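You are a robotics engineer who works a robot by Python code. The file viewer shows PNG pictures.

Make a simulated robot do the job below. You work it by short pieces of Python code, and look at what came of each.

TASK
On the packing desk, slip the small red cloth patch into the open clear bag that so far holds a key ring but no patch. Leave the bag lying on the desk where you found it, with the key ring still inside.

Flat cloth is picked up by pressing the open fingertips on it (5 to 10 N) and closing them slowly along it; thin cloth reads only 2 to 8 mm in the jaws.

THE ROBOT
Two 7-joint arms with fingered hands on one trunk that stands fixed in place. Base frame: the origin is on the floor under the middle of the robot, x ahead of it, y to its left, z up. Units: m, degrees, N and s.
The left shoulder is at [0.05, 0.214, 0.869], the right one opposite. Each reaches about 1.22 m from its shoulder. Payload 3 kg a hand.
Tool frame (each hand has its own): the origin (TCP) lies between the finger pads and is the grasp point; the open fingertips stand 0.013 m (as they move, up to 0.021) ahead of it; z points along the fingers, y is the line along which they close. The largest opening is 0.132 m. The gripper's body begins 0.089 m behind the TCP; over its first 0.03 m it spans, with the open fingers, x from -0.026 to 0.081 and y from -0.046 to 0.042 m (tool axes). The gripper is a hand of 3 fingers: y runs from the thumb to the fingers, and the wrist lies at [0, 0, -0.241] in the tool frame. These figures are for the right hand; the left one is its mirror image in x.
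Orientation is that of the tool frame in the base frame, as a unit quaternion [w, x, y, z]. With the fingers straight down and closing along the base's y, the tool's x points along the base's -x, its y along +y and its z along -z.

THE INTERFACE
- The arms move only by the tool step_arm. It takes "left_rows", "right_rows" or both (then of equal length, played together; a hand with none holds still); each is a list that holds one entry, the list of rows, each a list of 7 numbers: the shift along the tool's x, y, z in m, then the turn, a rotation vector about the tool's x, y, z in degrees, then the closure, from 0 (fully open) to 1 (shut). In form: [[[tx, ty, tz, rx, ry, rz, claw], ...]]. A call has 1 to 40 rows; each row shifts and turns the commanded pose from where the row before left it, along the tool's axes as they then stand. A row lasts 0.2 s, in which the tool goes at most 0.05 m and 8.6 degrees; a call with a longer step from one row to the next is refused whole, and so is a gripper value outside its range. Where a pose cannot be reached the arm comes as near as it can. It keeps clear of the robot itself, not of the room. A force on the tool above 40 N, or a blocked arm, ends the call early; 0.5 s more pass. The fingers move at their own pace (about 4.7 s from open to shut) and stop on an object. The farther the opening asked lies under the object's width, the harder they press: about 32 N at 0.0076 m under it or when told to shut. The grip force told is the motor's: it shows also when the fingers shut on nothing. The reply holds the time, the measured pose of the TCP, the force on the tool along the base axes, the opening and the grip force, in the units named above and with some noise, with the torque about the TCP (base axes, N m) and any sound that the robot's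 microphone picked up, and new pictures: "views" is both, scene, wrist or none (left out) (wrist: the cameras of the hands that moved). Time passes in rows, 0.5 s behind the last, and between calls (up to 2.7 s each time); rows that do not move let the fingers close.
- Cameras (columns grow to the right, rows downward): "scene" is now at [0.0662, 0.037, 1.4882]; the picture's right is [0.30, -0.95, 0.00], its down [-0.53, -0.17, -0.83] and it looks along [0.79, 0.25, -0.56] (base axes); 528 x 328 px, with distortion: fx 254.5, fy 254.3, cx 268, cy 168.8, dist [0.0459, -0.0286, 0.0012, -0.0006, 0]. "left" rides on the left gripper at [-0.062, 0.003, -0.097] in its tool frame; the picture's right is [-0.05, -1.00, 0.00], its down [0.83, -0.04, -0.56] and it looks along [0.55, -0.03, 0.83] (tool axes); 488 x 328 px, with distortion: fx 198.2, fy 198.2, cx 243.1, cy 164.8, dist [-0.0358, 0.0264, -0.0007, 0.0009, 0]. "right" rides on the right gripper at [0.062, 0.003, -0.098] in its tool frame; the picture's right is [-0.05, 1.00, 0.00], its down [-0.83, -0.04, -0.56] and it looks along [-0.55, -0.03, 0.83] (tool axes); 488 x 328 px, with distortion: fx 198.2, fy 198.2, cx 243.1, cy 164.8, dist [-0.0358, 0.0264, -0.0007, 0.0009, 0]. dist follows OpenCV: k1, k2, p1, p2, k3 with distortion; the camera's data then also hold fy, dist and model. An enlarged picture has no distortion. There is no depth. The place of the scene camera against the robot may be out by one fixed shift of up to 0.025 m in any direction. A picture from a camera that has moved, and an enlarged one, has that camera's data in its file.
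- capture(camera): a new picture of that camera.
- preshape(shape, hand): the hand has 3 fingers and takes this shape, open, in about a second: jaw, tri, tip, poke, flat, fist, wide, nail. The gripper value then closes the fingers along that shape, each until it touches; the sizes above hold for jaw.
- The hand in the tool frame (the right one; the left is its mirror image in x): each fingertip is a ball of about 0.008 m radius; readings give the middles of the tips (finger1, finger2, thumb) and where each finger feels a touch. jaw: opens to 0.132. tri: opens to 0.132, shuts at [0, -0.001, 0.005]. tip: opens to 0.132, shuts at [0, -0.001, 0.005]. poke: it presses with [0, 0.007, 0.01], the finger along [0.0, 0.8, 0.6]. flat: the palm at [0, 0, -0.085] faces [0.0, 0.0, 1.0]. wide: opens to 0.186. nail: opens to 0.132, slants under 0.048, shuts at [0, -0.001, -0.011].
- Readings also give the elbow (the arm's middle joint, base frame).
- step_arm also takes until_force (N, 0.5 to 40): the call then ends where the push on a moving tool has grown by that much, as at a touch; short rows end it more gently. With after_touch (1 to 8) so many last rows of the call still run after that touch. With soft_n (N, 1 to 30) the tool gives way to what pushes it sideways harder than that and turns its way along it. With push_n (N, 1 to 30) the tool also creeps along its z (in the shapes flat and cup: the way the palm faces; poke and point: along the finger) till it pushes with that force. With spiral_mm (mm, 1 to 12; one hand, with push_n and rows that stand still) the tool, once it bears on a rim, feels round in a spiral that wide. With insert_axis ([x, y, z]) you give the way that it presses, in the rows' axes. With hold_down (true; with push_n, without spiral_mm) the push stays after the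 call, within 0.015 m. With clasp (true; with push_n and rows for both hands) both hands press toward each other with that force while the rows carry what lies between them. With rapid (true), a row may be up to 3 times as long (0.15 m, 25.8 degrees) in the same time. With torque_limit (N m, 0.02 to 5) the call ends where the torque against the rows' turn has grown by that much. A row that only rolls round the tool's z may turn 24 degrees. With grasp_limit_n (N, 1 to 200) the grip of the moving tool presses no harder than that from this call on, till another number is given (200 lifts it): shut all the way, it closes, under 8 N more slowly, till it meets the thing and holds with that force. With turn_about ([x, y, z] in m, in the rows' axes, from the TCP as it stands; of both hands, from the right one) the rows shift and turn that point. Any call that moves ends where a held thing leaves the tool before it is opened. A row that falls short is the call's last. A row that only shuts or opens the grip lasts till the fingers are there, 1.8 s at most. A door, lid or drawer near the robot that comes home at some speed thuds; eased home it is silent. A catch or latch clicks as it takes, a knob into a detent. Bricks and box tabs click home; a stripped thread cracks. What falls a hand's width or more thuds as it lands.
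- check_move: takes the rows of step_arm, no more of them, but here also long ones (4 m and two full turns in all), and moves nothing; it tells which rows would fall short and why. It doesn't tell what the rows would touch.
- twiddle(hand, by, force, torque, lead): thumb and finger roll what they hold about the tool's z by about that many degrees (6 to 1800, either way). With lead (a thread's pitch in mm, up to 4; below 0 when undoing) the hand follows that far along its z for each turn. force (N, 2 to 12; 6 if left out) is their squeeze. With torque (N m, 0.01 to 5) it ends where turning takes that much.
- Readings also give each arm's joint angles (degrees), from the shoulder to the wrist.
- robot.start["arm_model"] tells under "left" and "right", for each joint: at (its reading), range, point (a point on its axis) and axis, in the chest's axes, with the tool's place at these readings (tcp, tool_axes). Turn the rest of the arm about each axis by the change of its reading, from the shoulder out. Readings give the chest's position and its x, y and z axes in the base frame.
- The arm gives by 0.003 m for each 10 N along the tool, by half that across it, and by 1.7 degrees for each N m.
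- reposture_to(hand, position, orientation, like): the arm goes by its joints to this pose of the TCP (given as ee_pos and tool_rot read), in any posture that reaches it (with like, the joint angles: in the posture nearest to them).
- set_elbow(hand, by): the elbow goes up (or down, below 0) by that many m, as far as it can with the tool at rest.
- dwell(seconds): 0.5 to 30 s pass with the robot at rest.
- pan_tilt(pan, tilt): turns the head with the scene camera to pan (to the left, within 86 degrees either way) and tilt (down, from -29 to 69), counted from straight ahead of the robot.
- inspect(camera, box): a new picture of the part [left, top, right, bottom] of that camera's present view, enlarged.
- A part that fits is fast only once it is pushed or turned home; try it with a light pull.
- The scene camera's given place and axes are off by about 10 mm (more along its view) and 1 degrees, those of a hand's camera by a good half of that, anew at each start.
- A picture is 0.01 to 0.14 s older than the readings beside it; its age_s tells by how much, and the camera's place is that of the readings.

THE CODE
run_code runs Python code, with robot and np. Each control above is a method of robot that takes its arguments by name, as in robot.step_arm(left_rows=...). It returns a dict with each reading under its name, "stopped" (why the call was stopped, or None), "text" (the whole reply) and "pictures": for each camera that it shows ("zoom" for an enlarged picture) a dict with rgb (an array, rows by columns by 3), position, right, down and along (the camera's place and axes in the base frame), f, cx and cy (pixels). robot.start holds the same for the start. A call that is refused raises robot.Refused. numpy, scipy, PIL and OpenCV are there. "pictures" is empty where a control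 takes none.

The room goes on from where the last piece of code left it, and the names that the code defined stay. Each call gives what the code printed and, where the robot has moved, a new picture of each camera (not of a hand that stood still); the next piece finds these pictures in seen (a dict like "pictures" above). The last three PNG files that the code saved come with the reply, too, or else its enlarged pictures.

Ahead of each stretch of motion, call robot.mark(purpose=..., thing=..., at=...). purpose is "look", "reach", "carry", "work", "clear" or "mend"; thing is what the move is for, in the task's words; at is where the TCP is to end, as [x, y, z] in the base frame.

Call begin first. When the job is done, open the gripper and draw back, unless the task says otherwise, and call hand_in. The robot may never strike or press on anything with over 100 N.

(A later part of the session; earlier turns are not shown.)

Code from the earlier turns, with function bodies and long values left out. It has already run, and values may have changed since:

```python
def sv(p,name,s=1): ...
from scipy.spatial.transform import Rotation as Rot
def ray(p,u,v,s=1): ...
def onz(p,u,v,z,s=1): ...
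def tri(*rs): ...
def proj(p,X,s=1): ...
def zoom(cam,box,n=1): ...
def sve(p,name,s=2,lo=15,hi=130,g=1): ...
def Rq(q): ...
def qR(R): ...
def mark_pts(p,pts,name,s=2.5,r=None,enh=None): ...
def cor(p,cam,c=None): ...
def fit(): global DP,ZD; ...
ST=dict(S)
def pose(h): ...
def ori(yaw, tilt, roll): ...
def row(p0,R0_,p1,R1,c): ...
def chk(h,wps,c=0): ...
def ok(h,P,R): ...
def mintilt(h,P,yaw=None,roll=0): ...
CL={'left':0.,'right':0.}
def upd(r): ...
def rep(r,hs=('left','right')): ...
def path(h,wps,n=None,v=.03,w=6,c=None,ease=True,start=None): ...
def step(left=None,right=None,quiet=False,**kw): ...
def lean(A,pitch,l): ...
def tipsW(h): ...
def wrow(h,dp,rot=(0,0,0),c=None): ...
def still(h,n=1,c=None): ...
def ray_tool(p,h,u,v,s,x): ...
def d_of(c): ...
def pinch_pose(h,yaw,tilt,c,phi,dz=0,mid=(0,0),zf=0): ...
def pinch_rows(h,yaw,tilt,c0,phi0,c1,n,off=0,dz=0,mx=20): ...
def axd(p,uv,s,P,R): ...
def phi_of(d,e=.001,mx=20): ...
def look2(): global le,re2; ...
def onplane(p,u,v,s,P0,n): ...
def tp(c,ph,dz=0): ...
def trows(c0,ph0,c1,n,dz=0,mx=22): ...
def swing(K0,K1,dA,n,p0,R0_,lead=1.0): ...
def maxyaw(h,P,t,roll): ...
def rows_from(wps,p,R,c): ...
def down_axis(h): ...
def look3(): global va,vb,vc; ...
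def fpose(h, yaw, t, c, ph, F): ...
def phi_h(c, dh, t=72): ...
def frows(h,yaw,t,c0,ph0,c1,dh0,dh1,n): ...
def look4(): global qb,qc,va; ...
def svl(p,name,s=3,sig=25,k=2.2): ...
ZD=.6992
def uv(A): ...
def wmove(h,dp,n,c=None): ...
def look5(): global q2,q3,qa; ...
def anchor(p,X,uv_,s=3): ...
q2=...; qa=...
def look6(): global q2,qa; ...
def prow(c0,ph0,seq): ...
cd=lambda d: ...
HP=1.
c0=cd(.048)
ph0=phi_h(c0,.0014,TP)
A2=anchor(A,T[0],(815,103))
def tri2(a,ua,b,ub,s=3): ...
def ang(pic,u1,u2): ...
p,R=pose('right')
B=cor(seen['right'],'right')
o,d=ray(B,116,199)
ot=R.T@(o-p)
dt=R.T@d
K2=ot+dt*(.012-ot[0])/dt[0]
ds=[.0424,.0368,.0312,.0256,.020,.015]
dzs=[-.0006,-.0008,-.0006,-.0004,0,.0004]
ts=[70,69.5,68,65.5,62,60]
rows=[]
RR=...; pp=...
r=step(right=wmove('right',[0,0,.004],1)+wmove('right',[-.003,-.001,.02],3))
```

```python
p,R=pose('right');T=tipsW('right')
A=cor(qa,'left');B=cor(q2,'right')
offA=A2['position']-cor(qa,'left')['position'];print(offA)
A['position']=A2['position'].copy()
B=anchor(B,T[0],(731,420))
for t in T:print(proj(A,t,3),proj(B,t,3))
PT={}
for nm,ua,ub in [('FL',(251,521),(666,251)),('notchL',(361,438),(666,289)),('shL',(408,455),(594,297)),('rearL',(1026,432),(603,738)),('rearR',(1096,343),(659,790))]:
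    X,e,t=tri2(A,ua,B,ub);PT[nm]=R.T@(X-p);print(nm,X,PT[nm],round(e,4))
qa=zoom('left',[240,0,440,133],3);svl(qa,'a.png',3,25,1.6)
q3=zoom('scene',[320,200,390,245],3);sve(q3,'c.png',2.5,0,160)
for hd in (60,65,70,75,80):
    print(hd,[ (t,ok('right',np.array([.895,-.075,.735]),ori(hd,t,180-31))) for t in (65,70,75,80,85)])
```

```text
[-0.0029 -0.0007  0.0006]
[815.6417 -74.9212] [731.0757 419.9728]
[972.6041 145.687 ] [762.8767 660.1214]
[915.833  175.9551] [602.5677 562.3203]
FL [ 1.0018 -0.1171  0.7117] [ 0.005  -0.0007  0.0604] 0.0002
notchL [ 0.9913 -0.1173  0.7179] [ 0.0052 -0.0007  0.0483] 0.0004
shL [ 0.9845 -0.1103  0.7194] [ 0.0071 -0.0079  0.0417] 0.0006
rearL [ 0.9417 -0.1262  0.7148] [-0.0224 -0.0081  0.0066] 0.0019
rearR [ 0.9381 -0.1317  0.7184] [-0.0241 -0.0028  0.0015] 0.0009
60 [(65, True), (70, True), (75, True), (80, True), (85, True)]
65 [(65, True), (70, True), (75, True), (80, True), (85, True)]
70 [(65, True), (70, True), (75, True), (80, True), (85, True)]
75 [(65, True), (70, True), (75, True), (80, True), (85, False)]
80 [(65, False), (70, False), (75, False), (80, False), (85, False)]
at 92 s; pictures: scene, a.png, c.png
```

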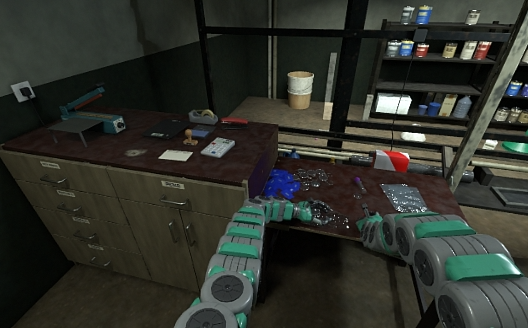

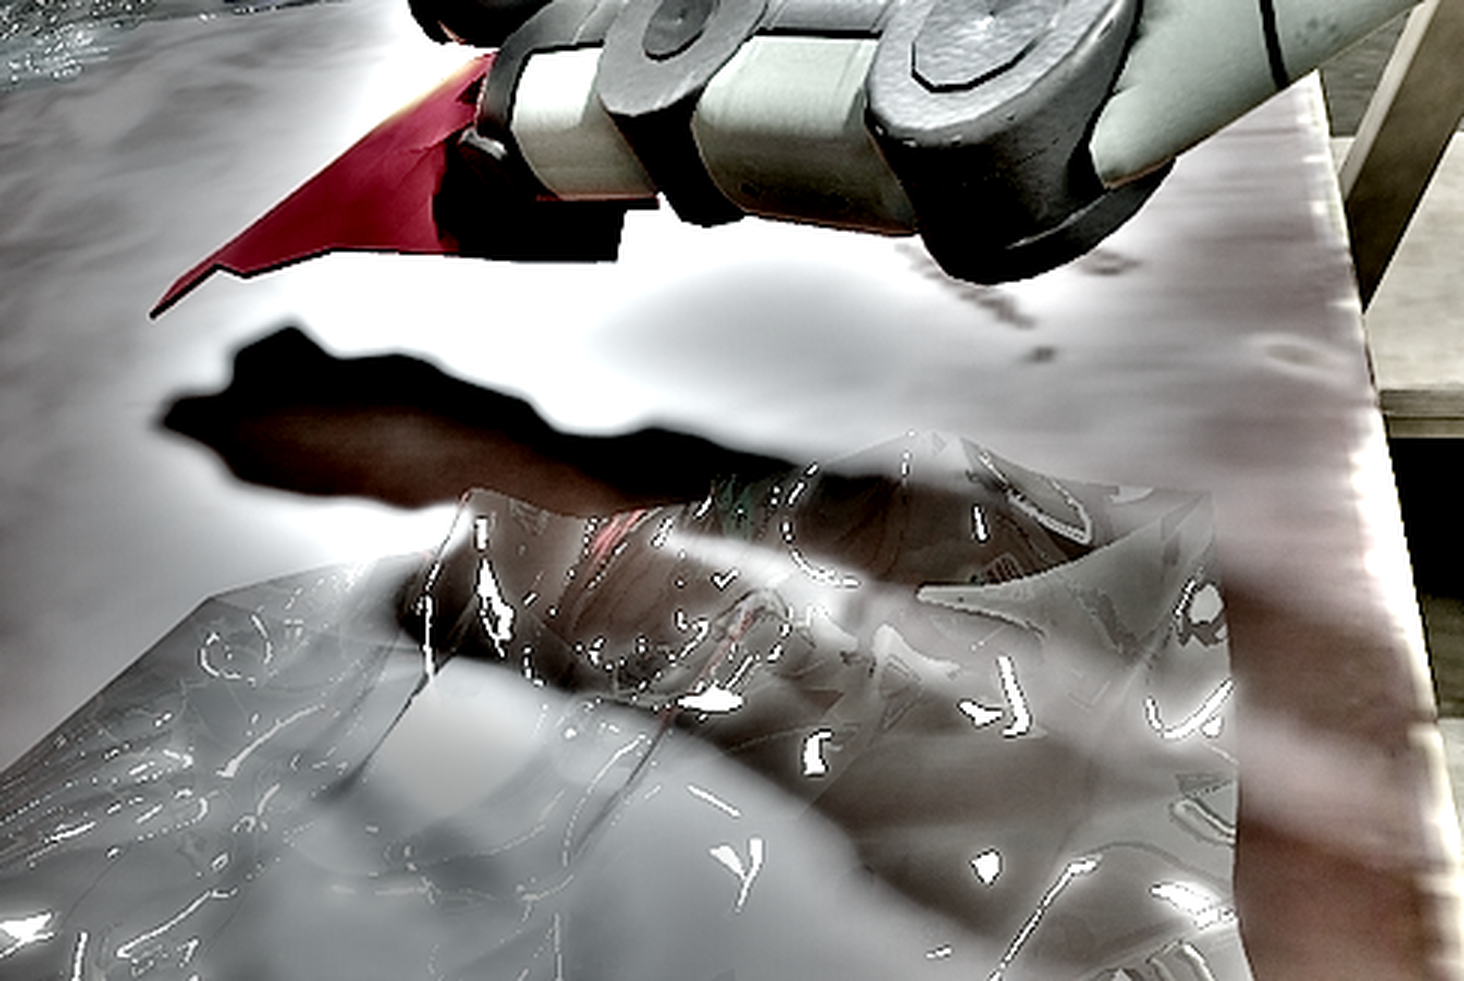

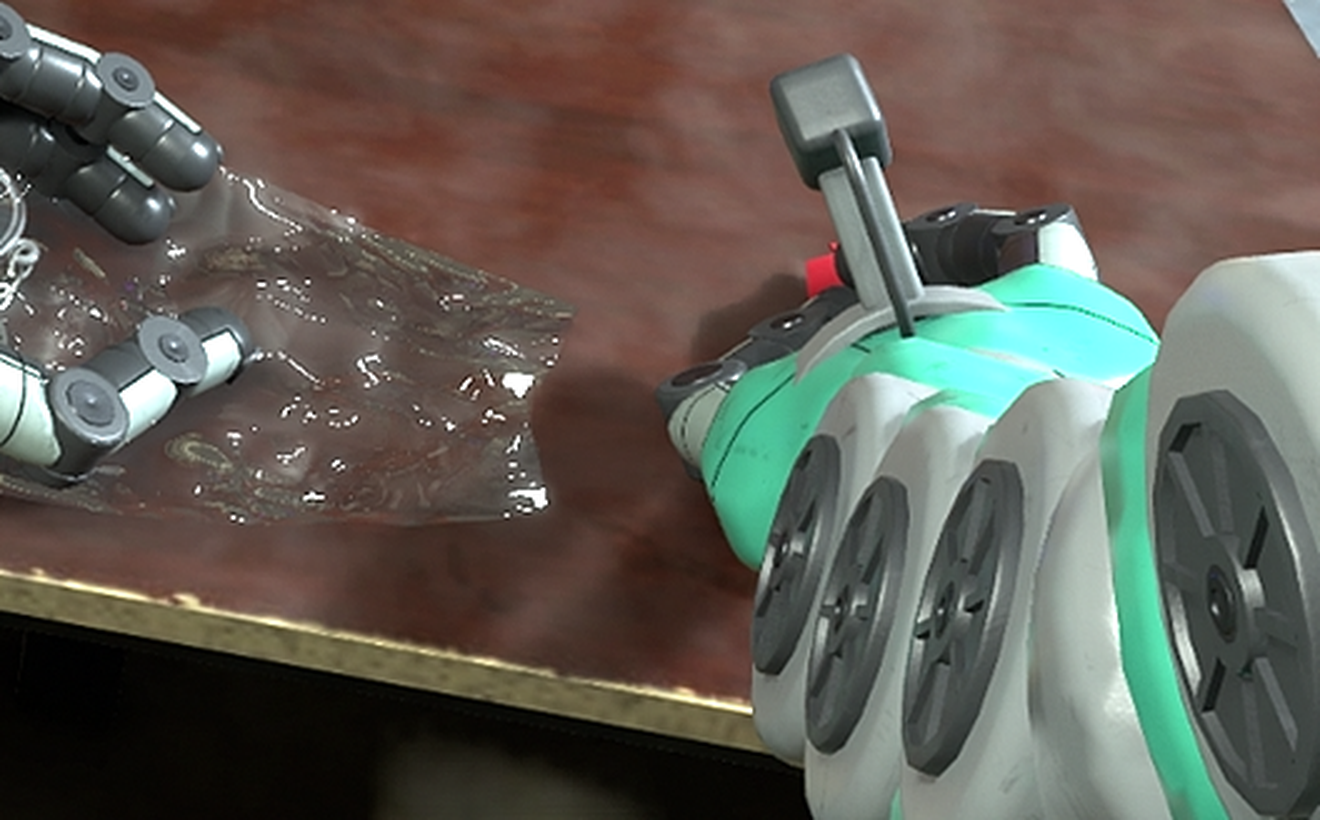

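```python
p,R=pose('right')
s1=onz(A,245,703,ZD,3);s2=onz(A,483,520,ZD,3);print(s1,s2,s2-s1)
FLw=p+R@PT['FL'];FRw=FLw+(s2-s1);PT['FR']=R.T@(FRw-p);print(PT['FR'])
Fm=(PT['FL']+PT['FR'])/2
R1=ori(74,79,180-31);P1=np.array([.897,-.078,.7225])-R1@Fm
print(P1,{k:P1+R1@v for k,v in PT.items()})
rows=path('right',[(P1,R1)],n=16)
print(robot.check_move(right_rows=[rows])['text'])
robot.mark(purpose='carry',thing='red cloth patch',at=[float(x) for x in P1])
r=step(right=rows)
look5()
```

```text
[ 1.0013 -0.1115  0.6992] [ 0.9928 -0.1478  0.6992] [-0.0085 -0.0363  0.    ]
[-0.0174  0.028   0.0523]
[ 0.8673 -0.1274  0.7316] {'FL': array([ 0.8809, -0.0688,  0.7239]), 'notchL': array([ 0.8775, -0.0802,  0.7264]), 'shL': array([ 0.8687, -0.0848,  0.7256]), 'rearL': array([ 0.8723, -0.1267,  0.7074]), 'rearR': array([ 0.8762, -0.1328,  0.7096]), 'FR': array([ 0.9131, -0.0872,  0.7211])}
every row is in reach
right fingertips at the last pose, as now bent (base frame): [[0.868, -0.119, 0.743], [0.881, -0.126, 0.724], [0.864, -0.122, 0.728]]
stopped: None t 95.5
right {'ee_pos': [0.8668, -0.1241, 0.7328], 'tool_rot': [-0.231, 0.474, 0.612, 0.59], 'force': [0.1, -0.6, 0.1], 'torque': [-0.04, 0.0, 0.02], 'width': 0.0001, 'finger_force': 4.8, 'shape': 'jaw', 'fingertips': [[0.0124, 0.0043, 0.004], [-0.0121, 0.0055, 0.0051], [0.0, -0.0053, 0.0021]], 'joint angles': [25.7, 35.0, -5.3, 2.8, -102.4, -27.7, 123.8], "joints allow a turn about the tool's z of": [50.0, -300.0]}
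at 96 s; pictures: scene, right, a.png, b.png, c.png
```

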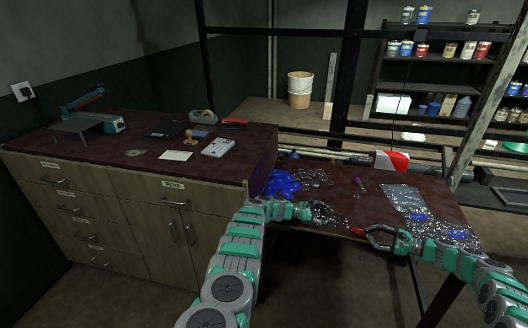

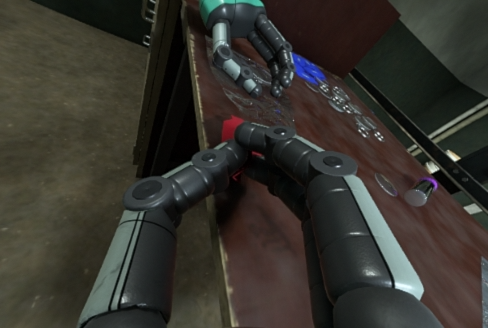

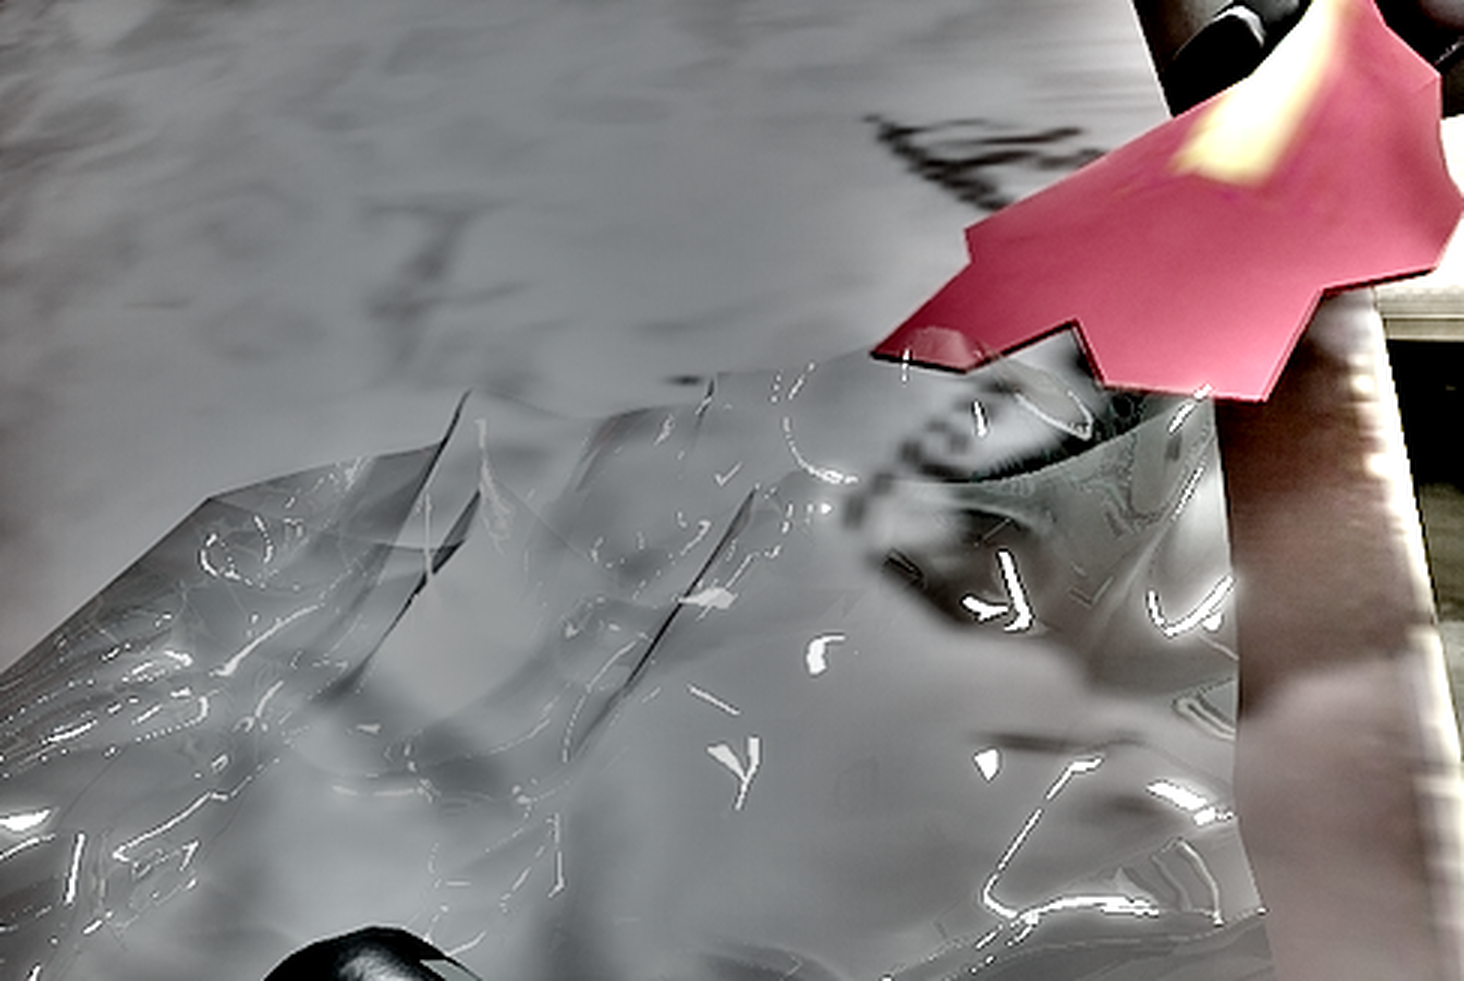

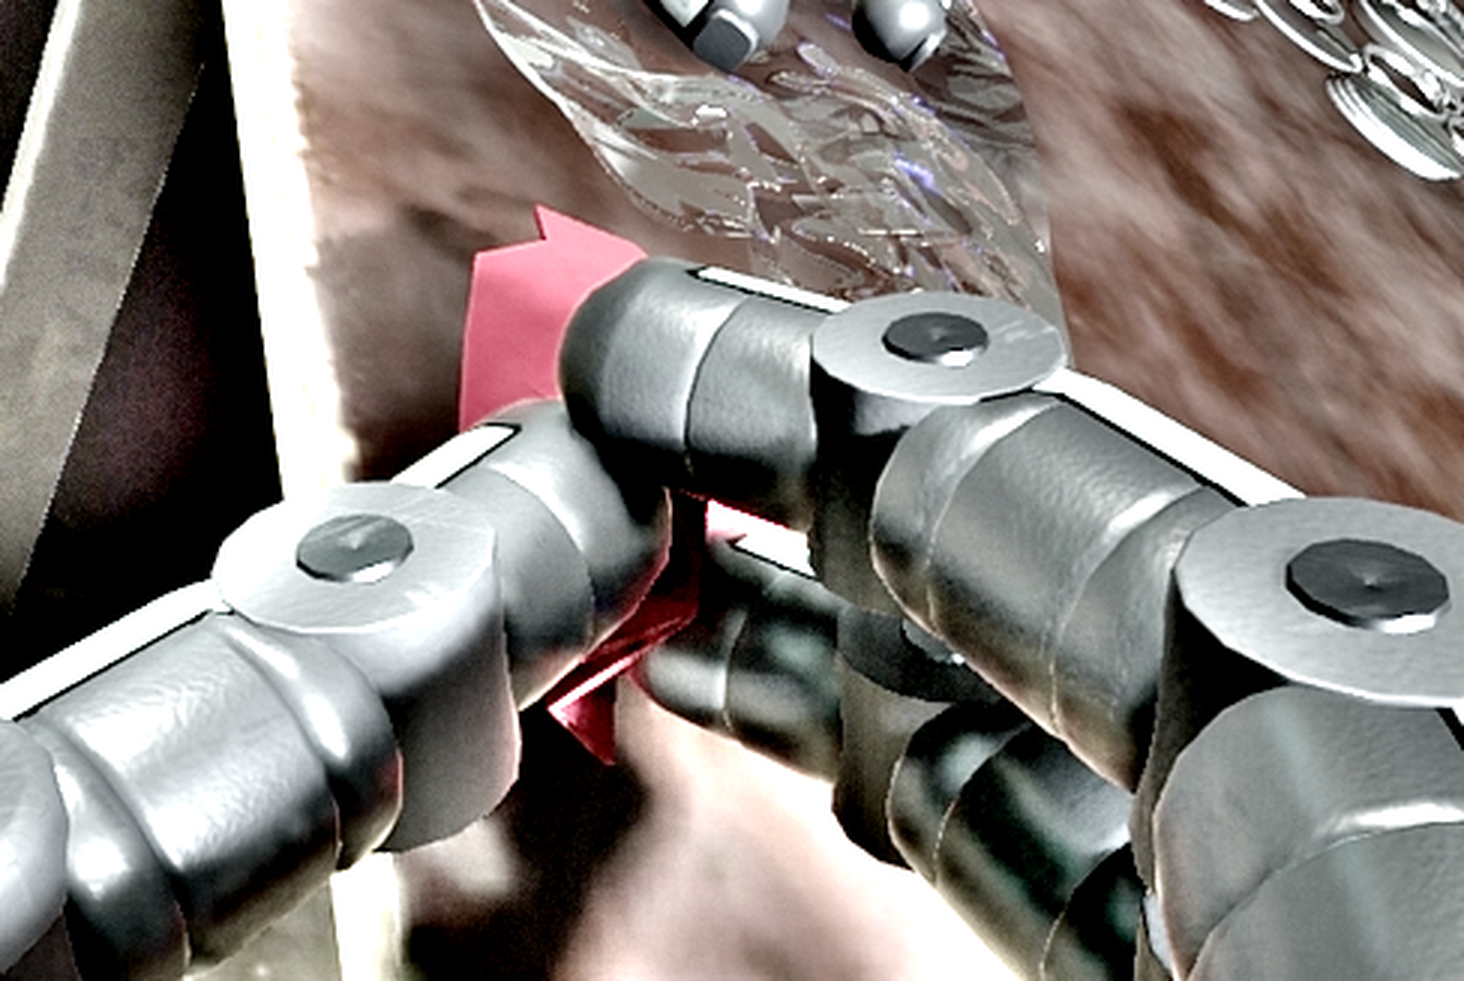

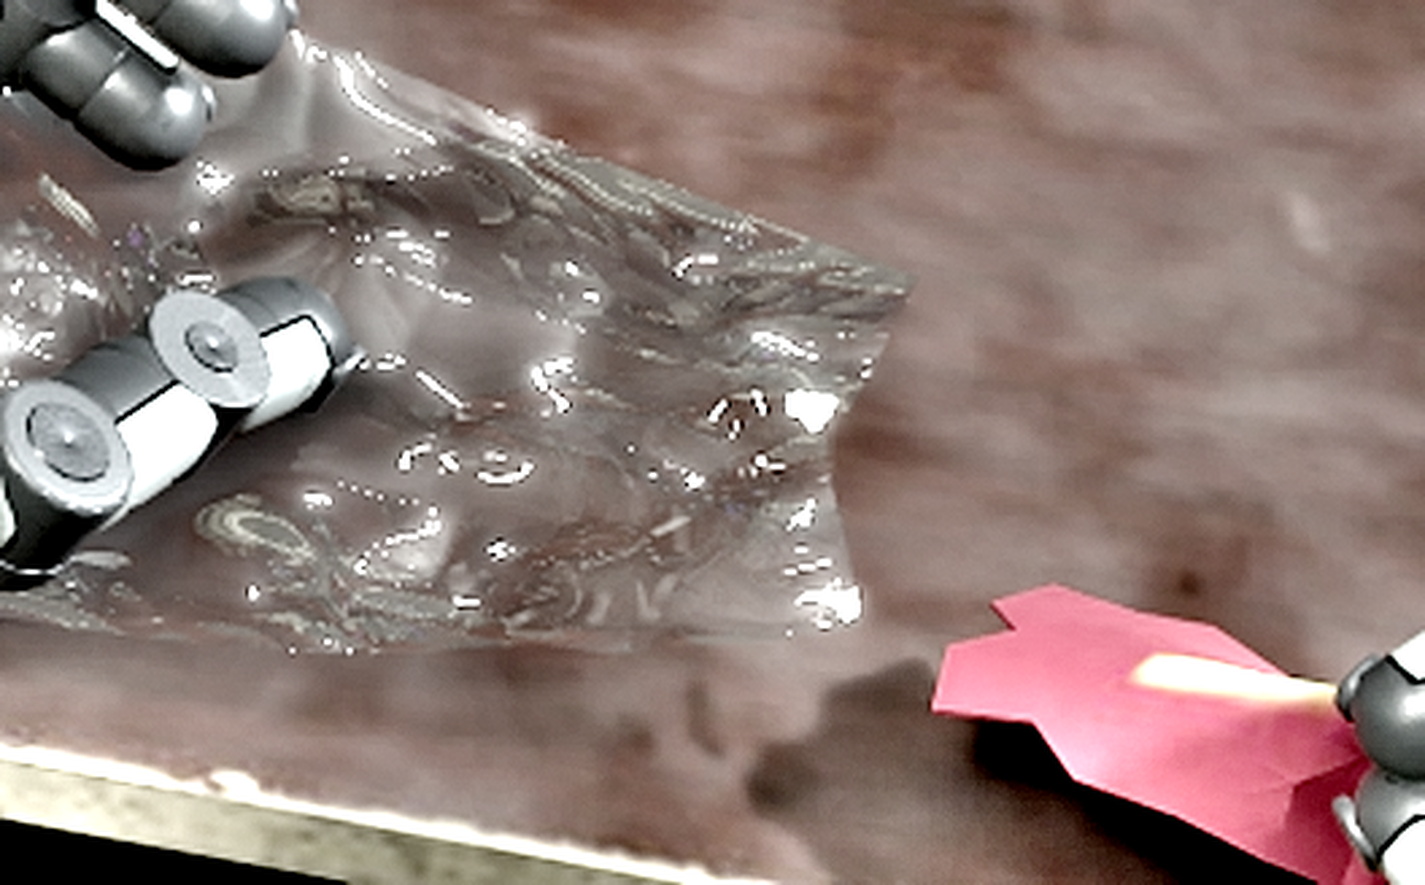

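```python
qa=zoom('left',[320,20,450,107],4);svl(qa,'a.png',3,40,1.8)
q3=zoom('scene',[334,214,374,241],4);svl(q3,'c.png',2.7,40,1.8)
q2=zoom('right',[215,90,305,150],4);svl(q2,'b.png',3,40,2)
T=tipsW('right');TL=tipsW('left')
A=cor(qa,'left');A['position']=A2['position'].copy();S=cor(q3,'scene');B=cor(q2,'right')
for t in T+TL:print(t,proj(A,t,3),proj(S,t,2.7),proj(B,t,3))
```

```text
[ 0.8661 -0.1171  0.7446] [1484.5591 -374.0368] [1109.0358  535.9911] [619.062  711.5705]
[ 0.8783 -0.1238  0.7244] [1045.7875   11.3263] [1132.949   594.2292] [ 656.3338 1249.8932]
[ 0.8629 -0.1214  0.7297] [1392.8796  -84.5704] [1120.1706  651.9287] [ 371.8399 1045.0611]
[0.9637 0.0343 0.7294] [-1273.2417  1306.2935] [-111.2657 -173.2021] [1169.6759 -132.0601]
[0.965  0.044  0.7082] [-1260.3793  1726.1404] [-203.1796  -76.4264] [1000.4405   25.8646]
[0.9246 0.0212 0.709 ] [-351.7163 1586.2642] [-65.6546 160.8983] [674.6203   0.4543]
at 96 s; pictures: a.png, c.png, b.png
```

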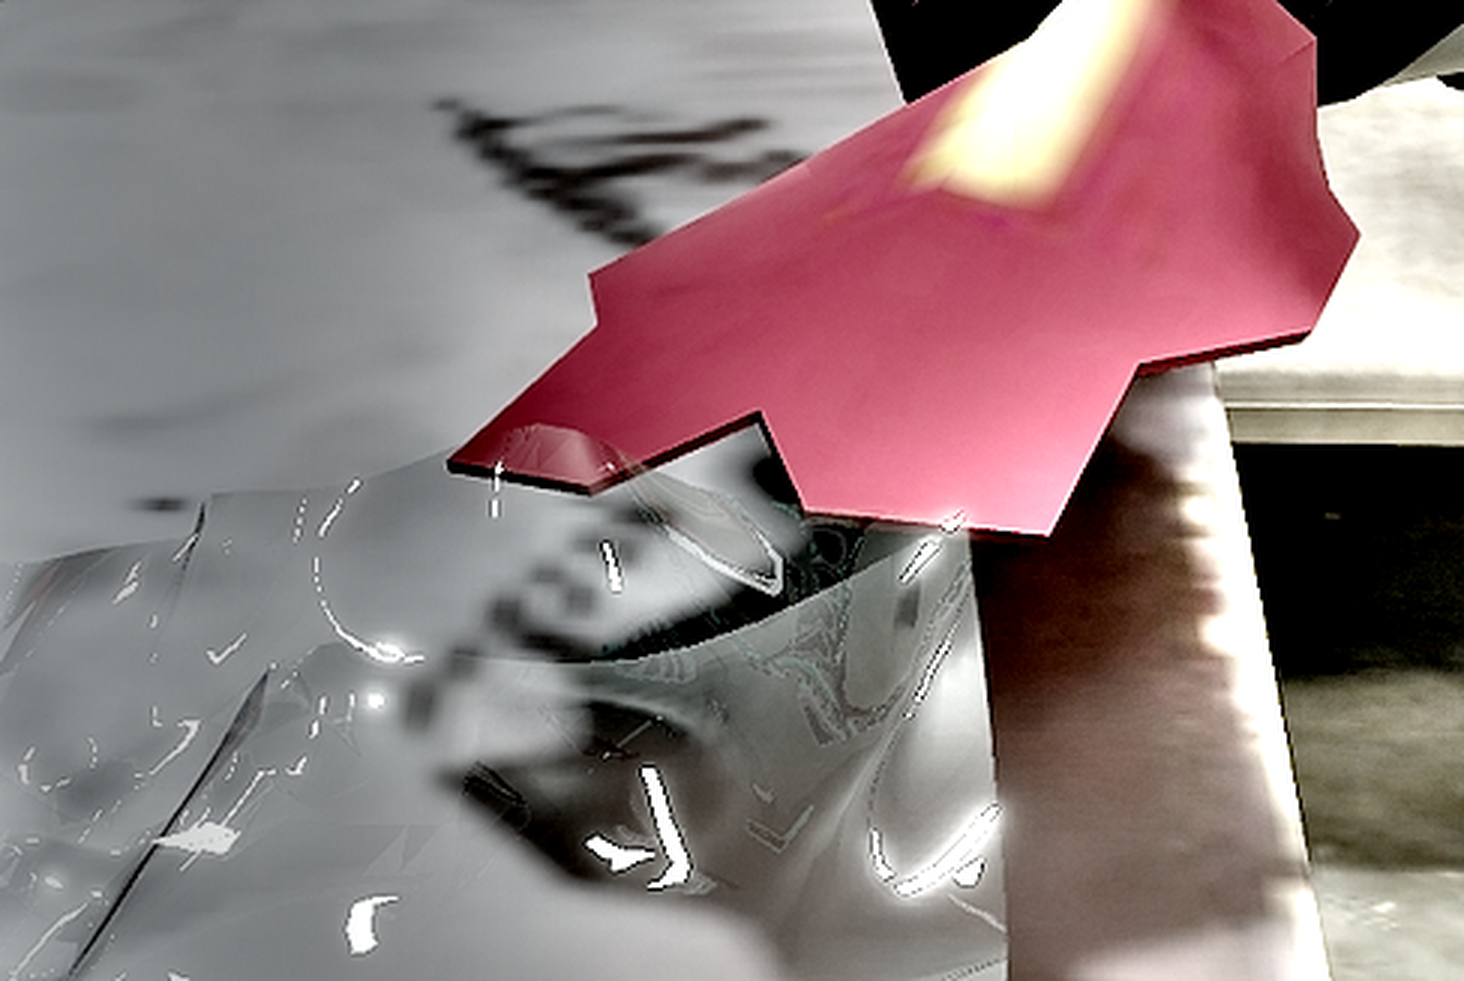

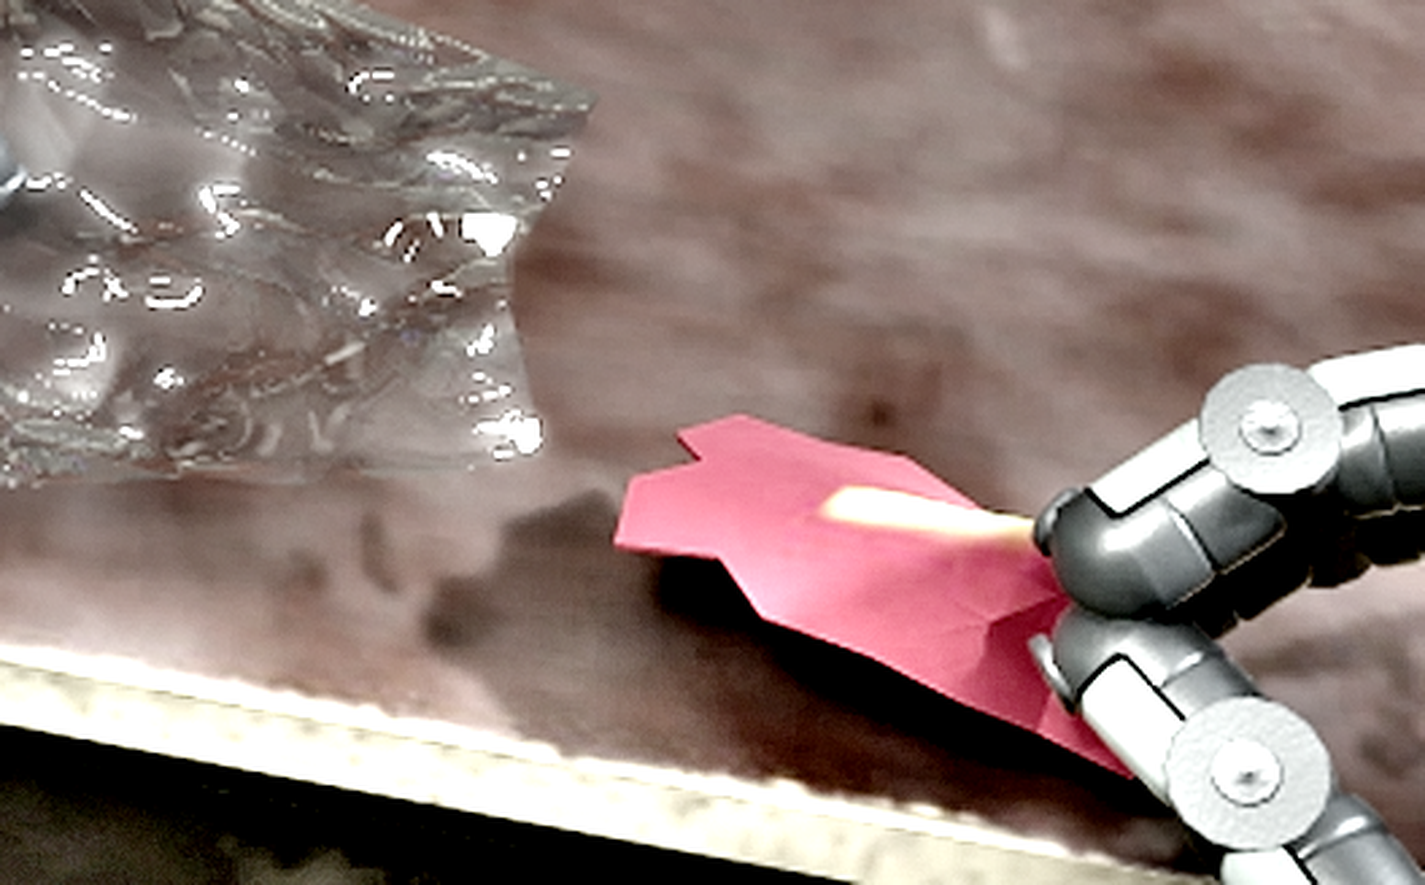

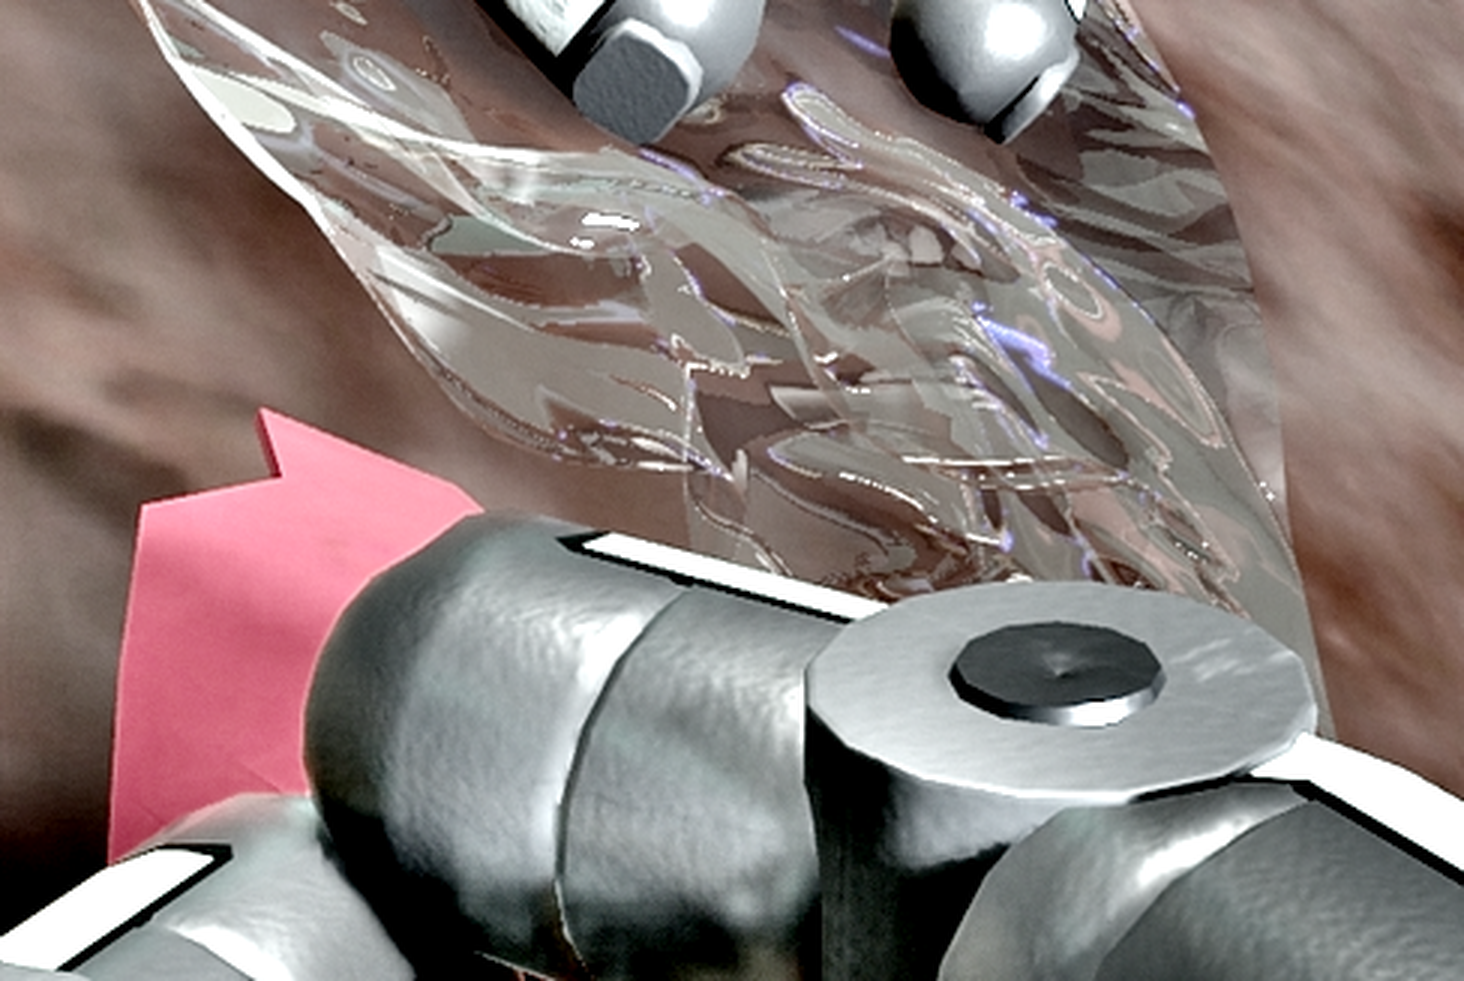

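```python
S=anchor(S,T[0],(1112,558),2.7);B=anchor(B,T[0],(505,715))
def t3(a=None,s=None,b=None):
    rs=[]
    if a:rs.append(ray(A,*a,3))
    if s:rs.append(ray(S,*s,2.7))
    if b:rs.append(ray(B,*b,3))
    X,e=tri(*rs);return X,np.round(e,4)
obs={'FL':((1048,535),(614,545),(260,408)),'FLi':((806,514),(631,478),(455,487)),'V':((760,412),(700,461),None),'FRi':((595,485),(678,436),None),'FR':((448,463),(738,415),None),'notchL':((1140,366),(720,558),(280,475)),'shL':((1310,332),(762,615),(141,508)),'shR':((590,275),(905,455),None),'corner':((965,515),(540,450),(688,470)),'corner2':((965,515),(540,450),None),'crest':((540,425),(515,300),None),'pleat':((205,497),(520,235),None)}
W={}
for k,v in obs.items():
    X,e=t3(*v);W[k]=X;print(k,X,e, proj(B,X,3))
print(proj(B,TL[1],3),proj(B,TL[2],3))
```

```text
FL [ 0.8754 -0.0644  0.7197] [0.0004 0.0002 0.0004] [254.7392 402.9459]
FLi [ 0.8869 -0.0658  0.7197] [0.0007 0.0004 0.0004] [450.3134 480.8455]
V [ 0.8901 -0.0732  0.722 ] [0.0004 0.0004] [546.2819 556.1048]
FRi [ 0.8973 -0.0709  0.7185] [0.0004 0.0004] [620.2852 611.8676]
FR [ 0.9057 -0.0782  0.716 ] [0.0004 0.0004] [753.6333 773.2639]
notchL [ 0.873  -0.076   0.7237] [0.0005 0.0003 0.0003] [274.871 474.096]
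shL [ 0.8653 -0.0812  0.7233] [0.0005 0.0004 0.0002] [139.046  505.1962]
shR [ 0.9009 -0.0974  0.7195] [0.0007 0.0007] [797.9295 969.8557]
corner [ 0.889  -0.0593  0.7231] [0.0091 0.0052 0.012 ] [492.334  369.5918]
corner2 [ 0.8812 -0.0538  0.7264] [0.0007 0.0007] [377.7179 214.7847]
crest [ 0.9011 -0.0491  0.7318] [0.0001 0.0001] [719.7258 201.0039]
pleat [ 0.9168 -0.0493  0.7276] [0.0005 0.0005] [902.4618 345.6762]
[953.7749  27.5536] [621.8783   2.375 ]
at 96 s; pictures: none, as the robot has not moved
```

```python
print(t3((965,515),(540,450),(315,210)))
def polymatch(ua,poly):
    best=None
    for i in range(len(poly)-1):
        for s in np.linspace(0,1,30):
            ub=tuple(np.array(poly[i])*(1-s)+np.array(poly[i+1])*s);X,e=t3(ua,None,ub)
            if best is None or e[0]<best[1]:best=(X,e[0],np.round(ub))
    return best
low=[(315,210),(380,300),(470,420),(540,455),(620,468),(730,475)]
for ua in [(900,555),(800,603),(700,642),(600,660),(500,660),(420,658)]:print(ua,polymatch(ua,low))
def ony(u,v,y):
    o,d=ray(A,u,v,3);return o+d*(y-o[1])/d[1]
for ua in [(900,555),(800,603),(700,642),(600,660),(500,660),(420,658),(340,630),(315,560),(205,497)]:print('low',ony(*ua,-.055))
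for ua in [(850,510),(750,495),(650,465),(590,430),(520,425),(440,460),(330,485),(205,497)]:print('top',ony(*ua,-.050))
```

```text
(array([ 0.8799, -0.0537,  0.7261]), array([0.0008, 0.0017, 0.0021]))
(900, 555) (array([ 0.8825, -0.0553,  0.7228]), np.float64(0.0), array([373., 291.]))
(800, 603) (array([ 0.8861, -0.0545,  0.7204]), np.float64(0.0), array([408., 337.]))
(700, 642) (array([ 0.89  , -0.0544,  0.7179]), np.float64(0.0), array([448., 391.]))
(600, 660) (array([ 0.8945, -0.0546,  0.7163]), np.float64(0.0), array([504., 437.]))
(500, 660) (array([ 0.8995, -0.0543,  0.7161]), np.float64(0.0), array([576., 461.]))
(420, 658) (array([ 0.9036, -0.0535,  0.7163]), np.float64(0.0), array([635., 469.]))
low [ 0.8825 -0.055   0.723 ]
low [ 0.886  -0.055   0.7201]
low [ 0.8899 -0.055   0.7176]
low [ 0.8944 -0.055   0.7161]
low [ 0.8995 -0.055   0.7157]
low [ 0.9036 -0.055   0.7155]
low [ 0.9083 -0.055   0.7168]
low [ 0.9105 -0.055   0.721 ]
low [ 0.9172 -0.055   0.7243]
top [ 0.8861 -0.05    0.7277]
top [ 0.8906 -0.05    0.7282]
top [ 0.8955 -0.05    0.7295]
top [ 0.8987 -0.05    0.7312]
top [ 0.902  -0.05    0.7313]
top [ 0.9053 -0.05    0.7294]
top [ 0.9103 -0.05    0.7278]
top [ 0.9166 -0.05    0.7268]
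at 96 s; pictures: none, as the robot has not moved
```

```python
p,R=pose('right')
PT={k:R.T@(W[k]-p) for k in ['FL','FLi','V','FRi','FR','notchL','shL','shR']}
pl,Rl=pose('left');print(pl,ST['left_joint angles'],ST['left_force'])
K=(TL[1]+TL[2])/2;K[2]=0
for dA in (-5,-7,-9,-11):
    for dK in ([0,0,0],[0,-.02,0],[0,-.04,0]):
        w=swing(K,K+np.array(dK),dA,1,pl,Rl)[-1]
        Rz=Rot.from_euler('z',dA,degrees=True).as_matrix()
        print(dA,dK,ok('left',*w),K+dK+Rz@(np.array([.899,-.053,0])-K))
for P in ([.87,-.11,.737],[.875,-.09,.737],[.885,-.07,.737],[.87,-.07,.737]):
    print(P,[(hd,ok('right',np.array(P),ori(hd,79,180-36))) for hd in (74,76,78,80,82)])
```

```text
[0.9429 0.0336 0.7154] [-11.0, 34.3, 12.2, 3.6, 85.3, 23.2, -35.4] [-1.0, 1.2, 5.4]
-5 [0, 0, 0] True [ 0.8917 -0.0487  0.    ]
-5 [0, -0.02, 0] True [ 0.8917 -0.0687  0.    ]
-5 [0, -0.04, 0] True [ 0.8917 -0.0887  0.    ]
-7 [0, 0, 0] True [ 0.8889 -0.0468  0.    ]
-7 [0, -0.02, 0] False [ 0.8889 -0.0668  0.    ]
-7 [0, -0.04, 0] False [ 0.8889 -0.0868  0.    ]
-9 [0, 0, 0] False [ 0.8862 -0.0448  0.    ]
-9 [0, -0.02, 0] False [ 0.8862 -0.0648  0.    ]
-9 [0, -0.04, 0] False [ 0.8862 -0.0848  0.    ]
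-11 [0, 0, 0] False [ 0.8835 -0.0427  0.    ]
-11 [0, -0.02, 0] False [ 0.8835 -0.0627  0.    ]
-11 [0, -0.04, 0] False [ 0.8835 -0.0827  0.    ]
[0.87, -0.11, 0.737] [(74, True), (76, True), (78, False), (80, False), (82, False)]
[0.875, -0.09, 0.737] [(74, True), (76, True), (78, False), (80, False), (82, False)]
[0.885, -0.07, 0.737] [(74, True), (76, True), (78, False), (80, False), (82, False)]
[0.87, -0.07, 0.737] [(74, True), (76, True), (78, True), (80, False), (82, False)]
at 96 s; pictures: scene
```

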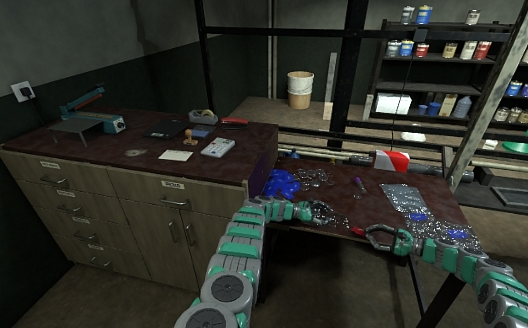

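```python
lw=swing(K,K+np.array([0,0,-.0003]),-7,6,pl,Rl);lrows=rows_from(lw,pl,Rl,CL['left'])
def put(key,X,hd,t,ph):
    R1=ori(hd,t,180-ph);return np.array(X)-R1@PT[key],R1
def angs(h):
    p,R=pose(h);z=R[:,2];hd=np.degrees(np.arctan2(z[1],z[0]));t=np.degrees(np.arccos(-z[2]))
    M=ori(hd,t,0).T@R;ro=np.degrees(np.arctan2(M[1,0],M[0,0]));return hd,t,(ro if h=='left' else (180-ro+180)%360-180)
print(angs('right'),angs('left'))
hd,t,ph=angs('right')
P1,R1=put('FL',[.8765,-.057,.7255],hd+1,t,ph+5)
rrows=path('right',[(P1,R1)],n=6)
robot.mark(purpose='carry',thing='red cloth patch',at=[float(x) for x in P1])
r=step(left=lrows,right=rrows)
def look7(ba=[300,20,430,107],bs=[332,214,372,241],bb=[205,90,295,150]):
    global qa,q2,q3,A,S,B,T,TL
    qa=zoom('left',ba,4);svl(qa,'a.png',3,40,1.8)
    q3=zoom('scene',bs,4);svl(q3,'c.png',2.7,40,1.8)
    q2=zoom('right',bb,4);svl(q2,'b.png',3,40,2)
    T=tipsW('right');TL=tipsW('left')
    A=cor(qa,'left');A['position']=A['position']+offA;S=cor(q3,'scene');B=cor(q2,'right')
look7([320,20,450,107]);print(angs('right'),angs('left'))
```

```text
(np.float64(73.62347304649275), np.float64(78.60192428394289), np.float64(30.860260671339688)) (np.float64(-60.24785718737957), np.float64(71.88007352622385), np.float64(13.491938104308478))
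stopped: None t 97.4
left {'ee_pos': [0.9444, 0.0351, 0.7148], 'tool_rot': [0.529, 0.511, 0.627, -0.256], 'force': [0.4, 0.2, 1.4], 'torque': [0.0, 0.0, -0.01], 'width': 0.0285, 'finger_force': 0.0, 'shape': 'jaw', 'fingertips': [[-0.0116, 0.0217, 0.0049], [0.012, 0.0213, 0.0053], [-0.0002, -0.0238, 0.0039]], 'joint angles': [5.2, 37.2, 1.9, -1.5, 77.4, 23.6, -23.9], "joints allow a turn about the tool's z of": [150.0, -190.0]}
right {'ee_pos': [0.8699, -0.1181, 0.7372], 'tool_rot': [-0.208, 0.44, 0.636, 0.599], 'force': [0.2, -1.5, 0.4], 'torque': [-0.01, 0.01, -0.03], 'width': 0.0001, 'finger_force': 4.5, 'shape': 'jaw', 'fingertips': [[0.0124, 0.0043, 0.004], [-0.0121, 0.0055, 0.0051], [0.0, -0.0053, 0.0021]], 'joint angles': [22.0, 35.0, -3.1, 2.6, -101.9, -28.3, 119.3], "joints allow a turn about the tool's z of": [50.0, -300.0]}
(np.float64(74.4729119727166), np.float64(78.69688575645921), np.float64(36.17426593535484)) (np.float64(-65.00358247398098), np.float64(72.0017315198864), np.float64(13.3559366075762))
at 97 s; pictures: scene, right, left, a.png, c.png, b.png
```

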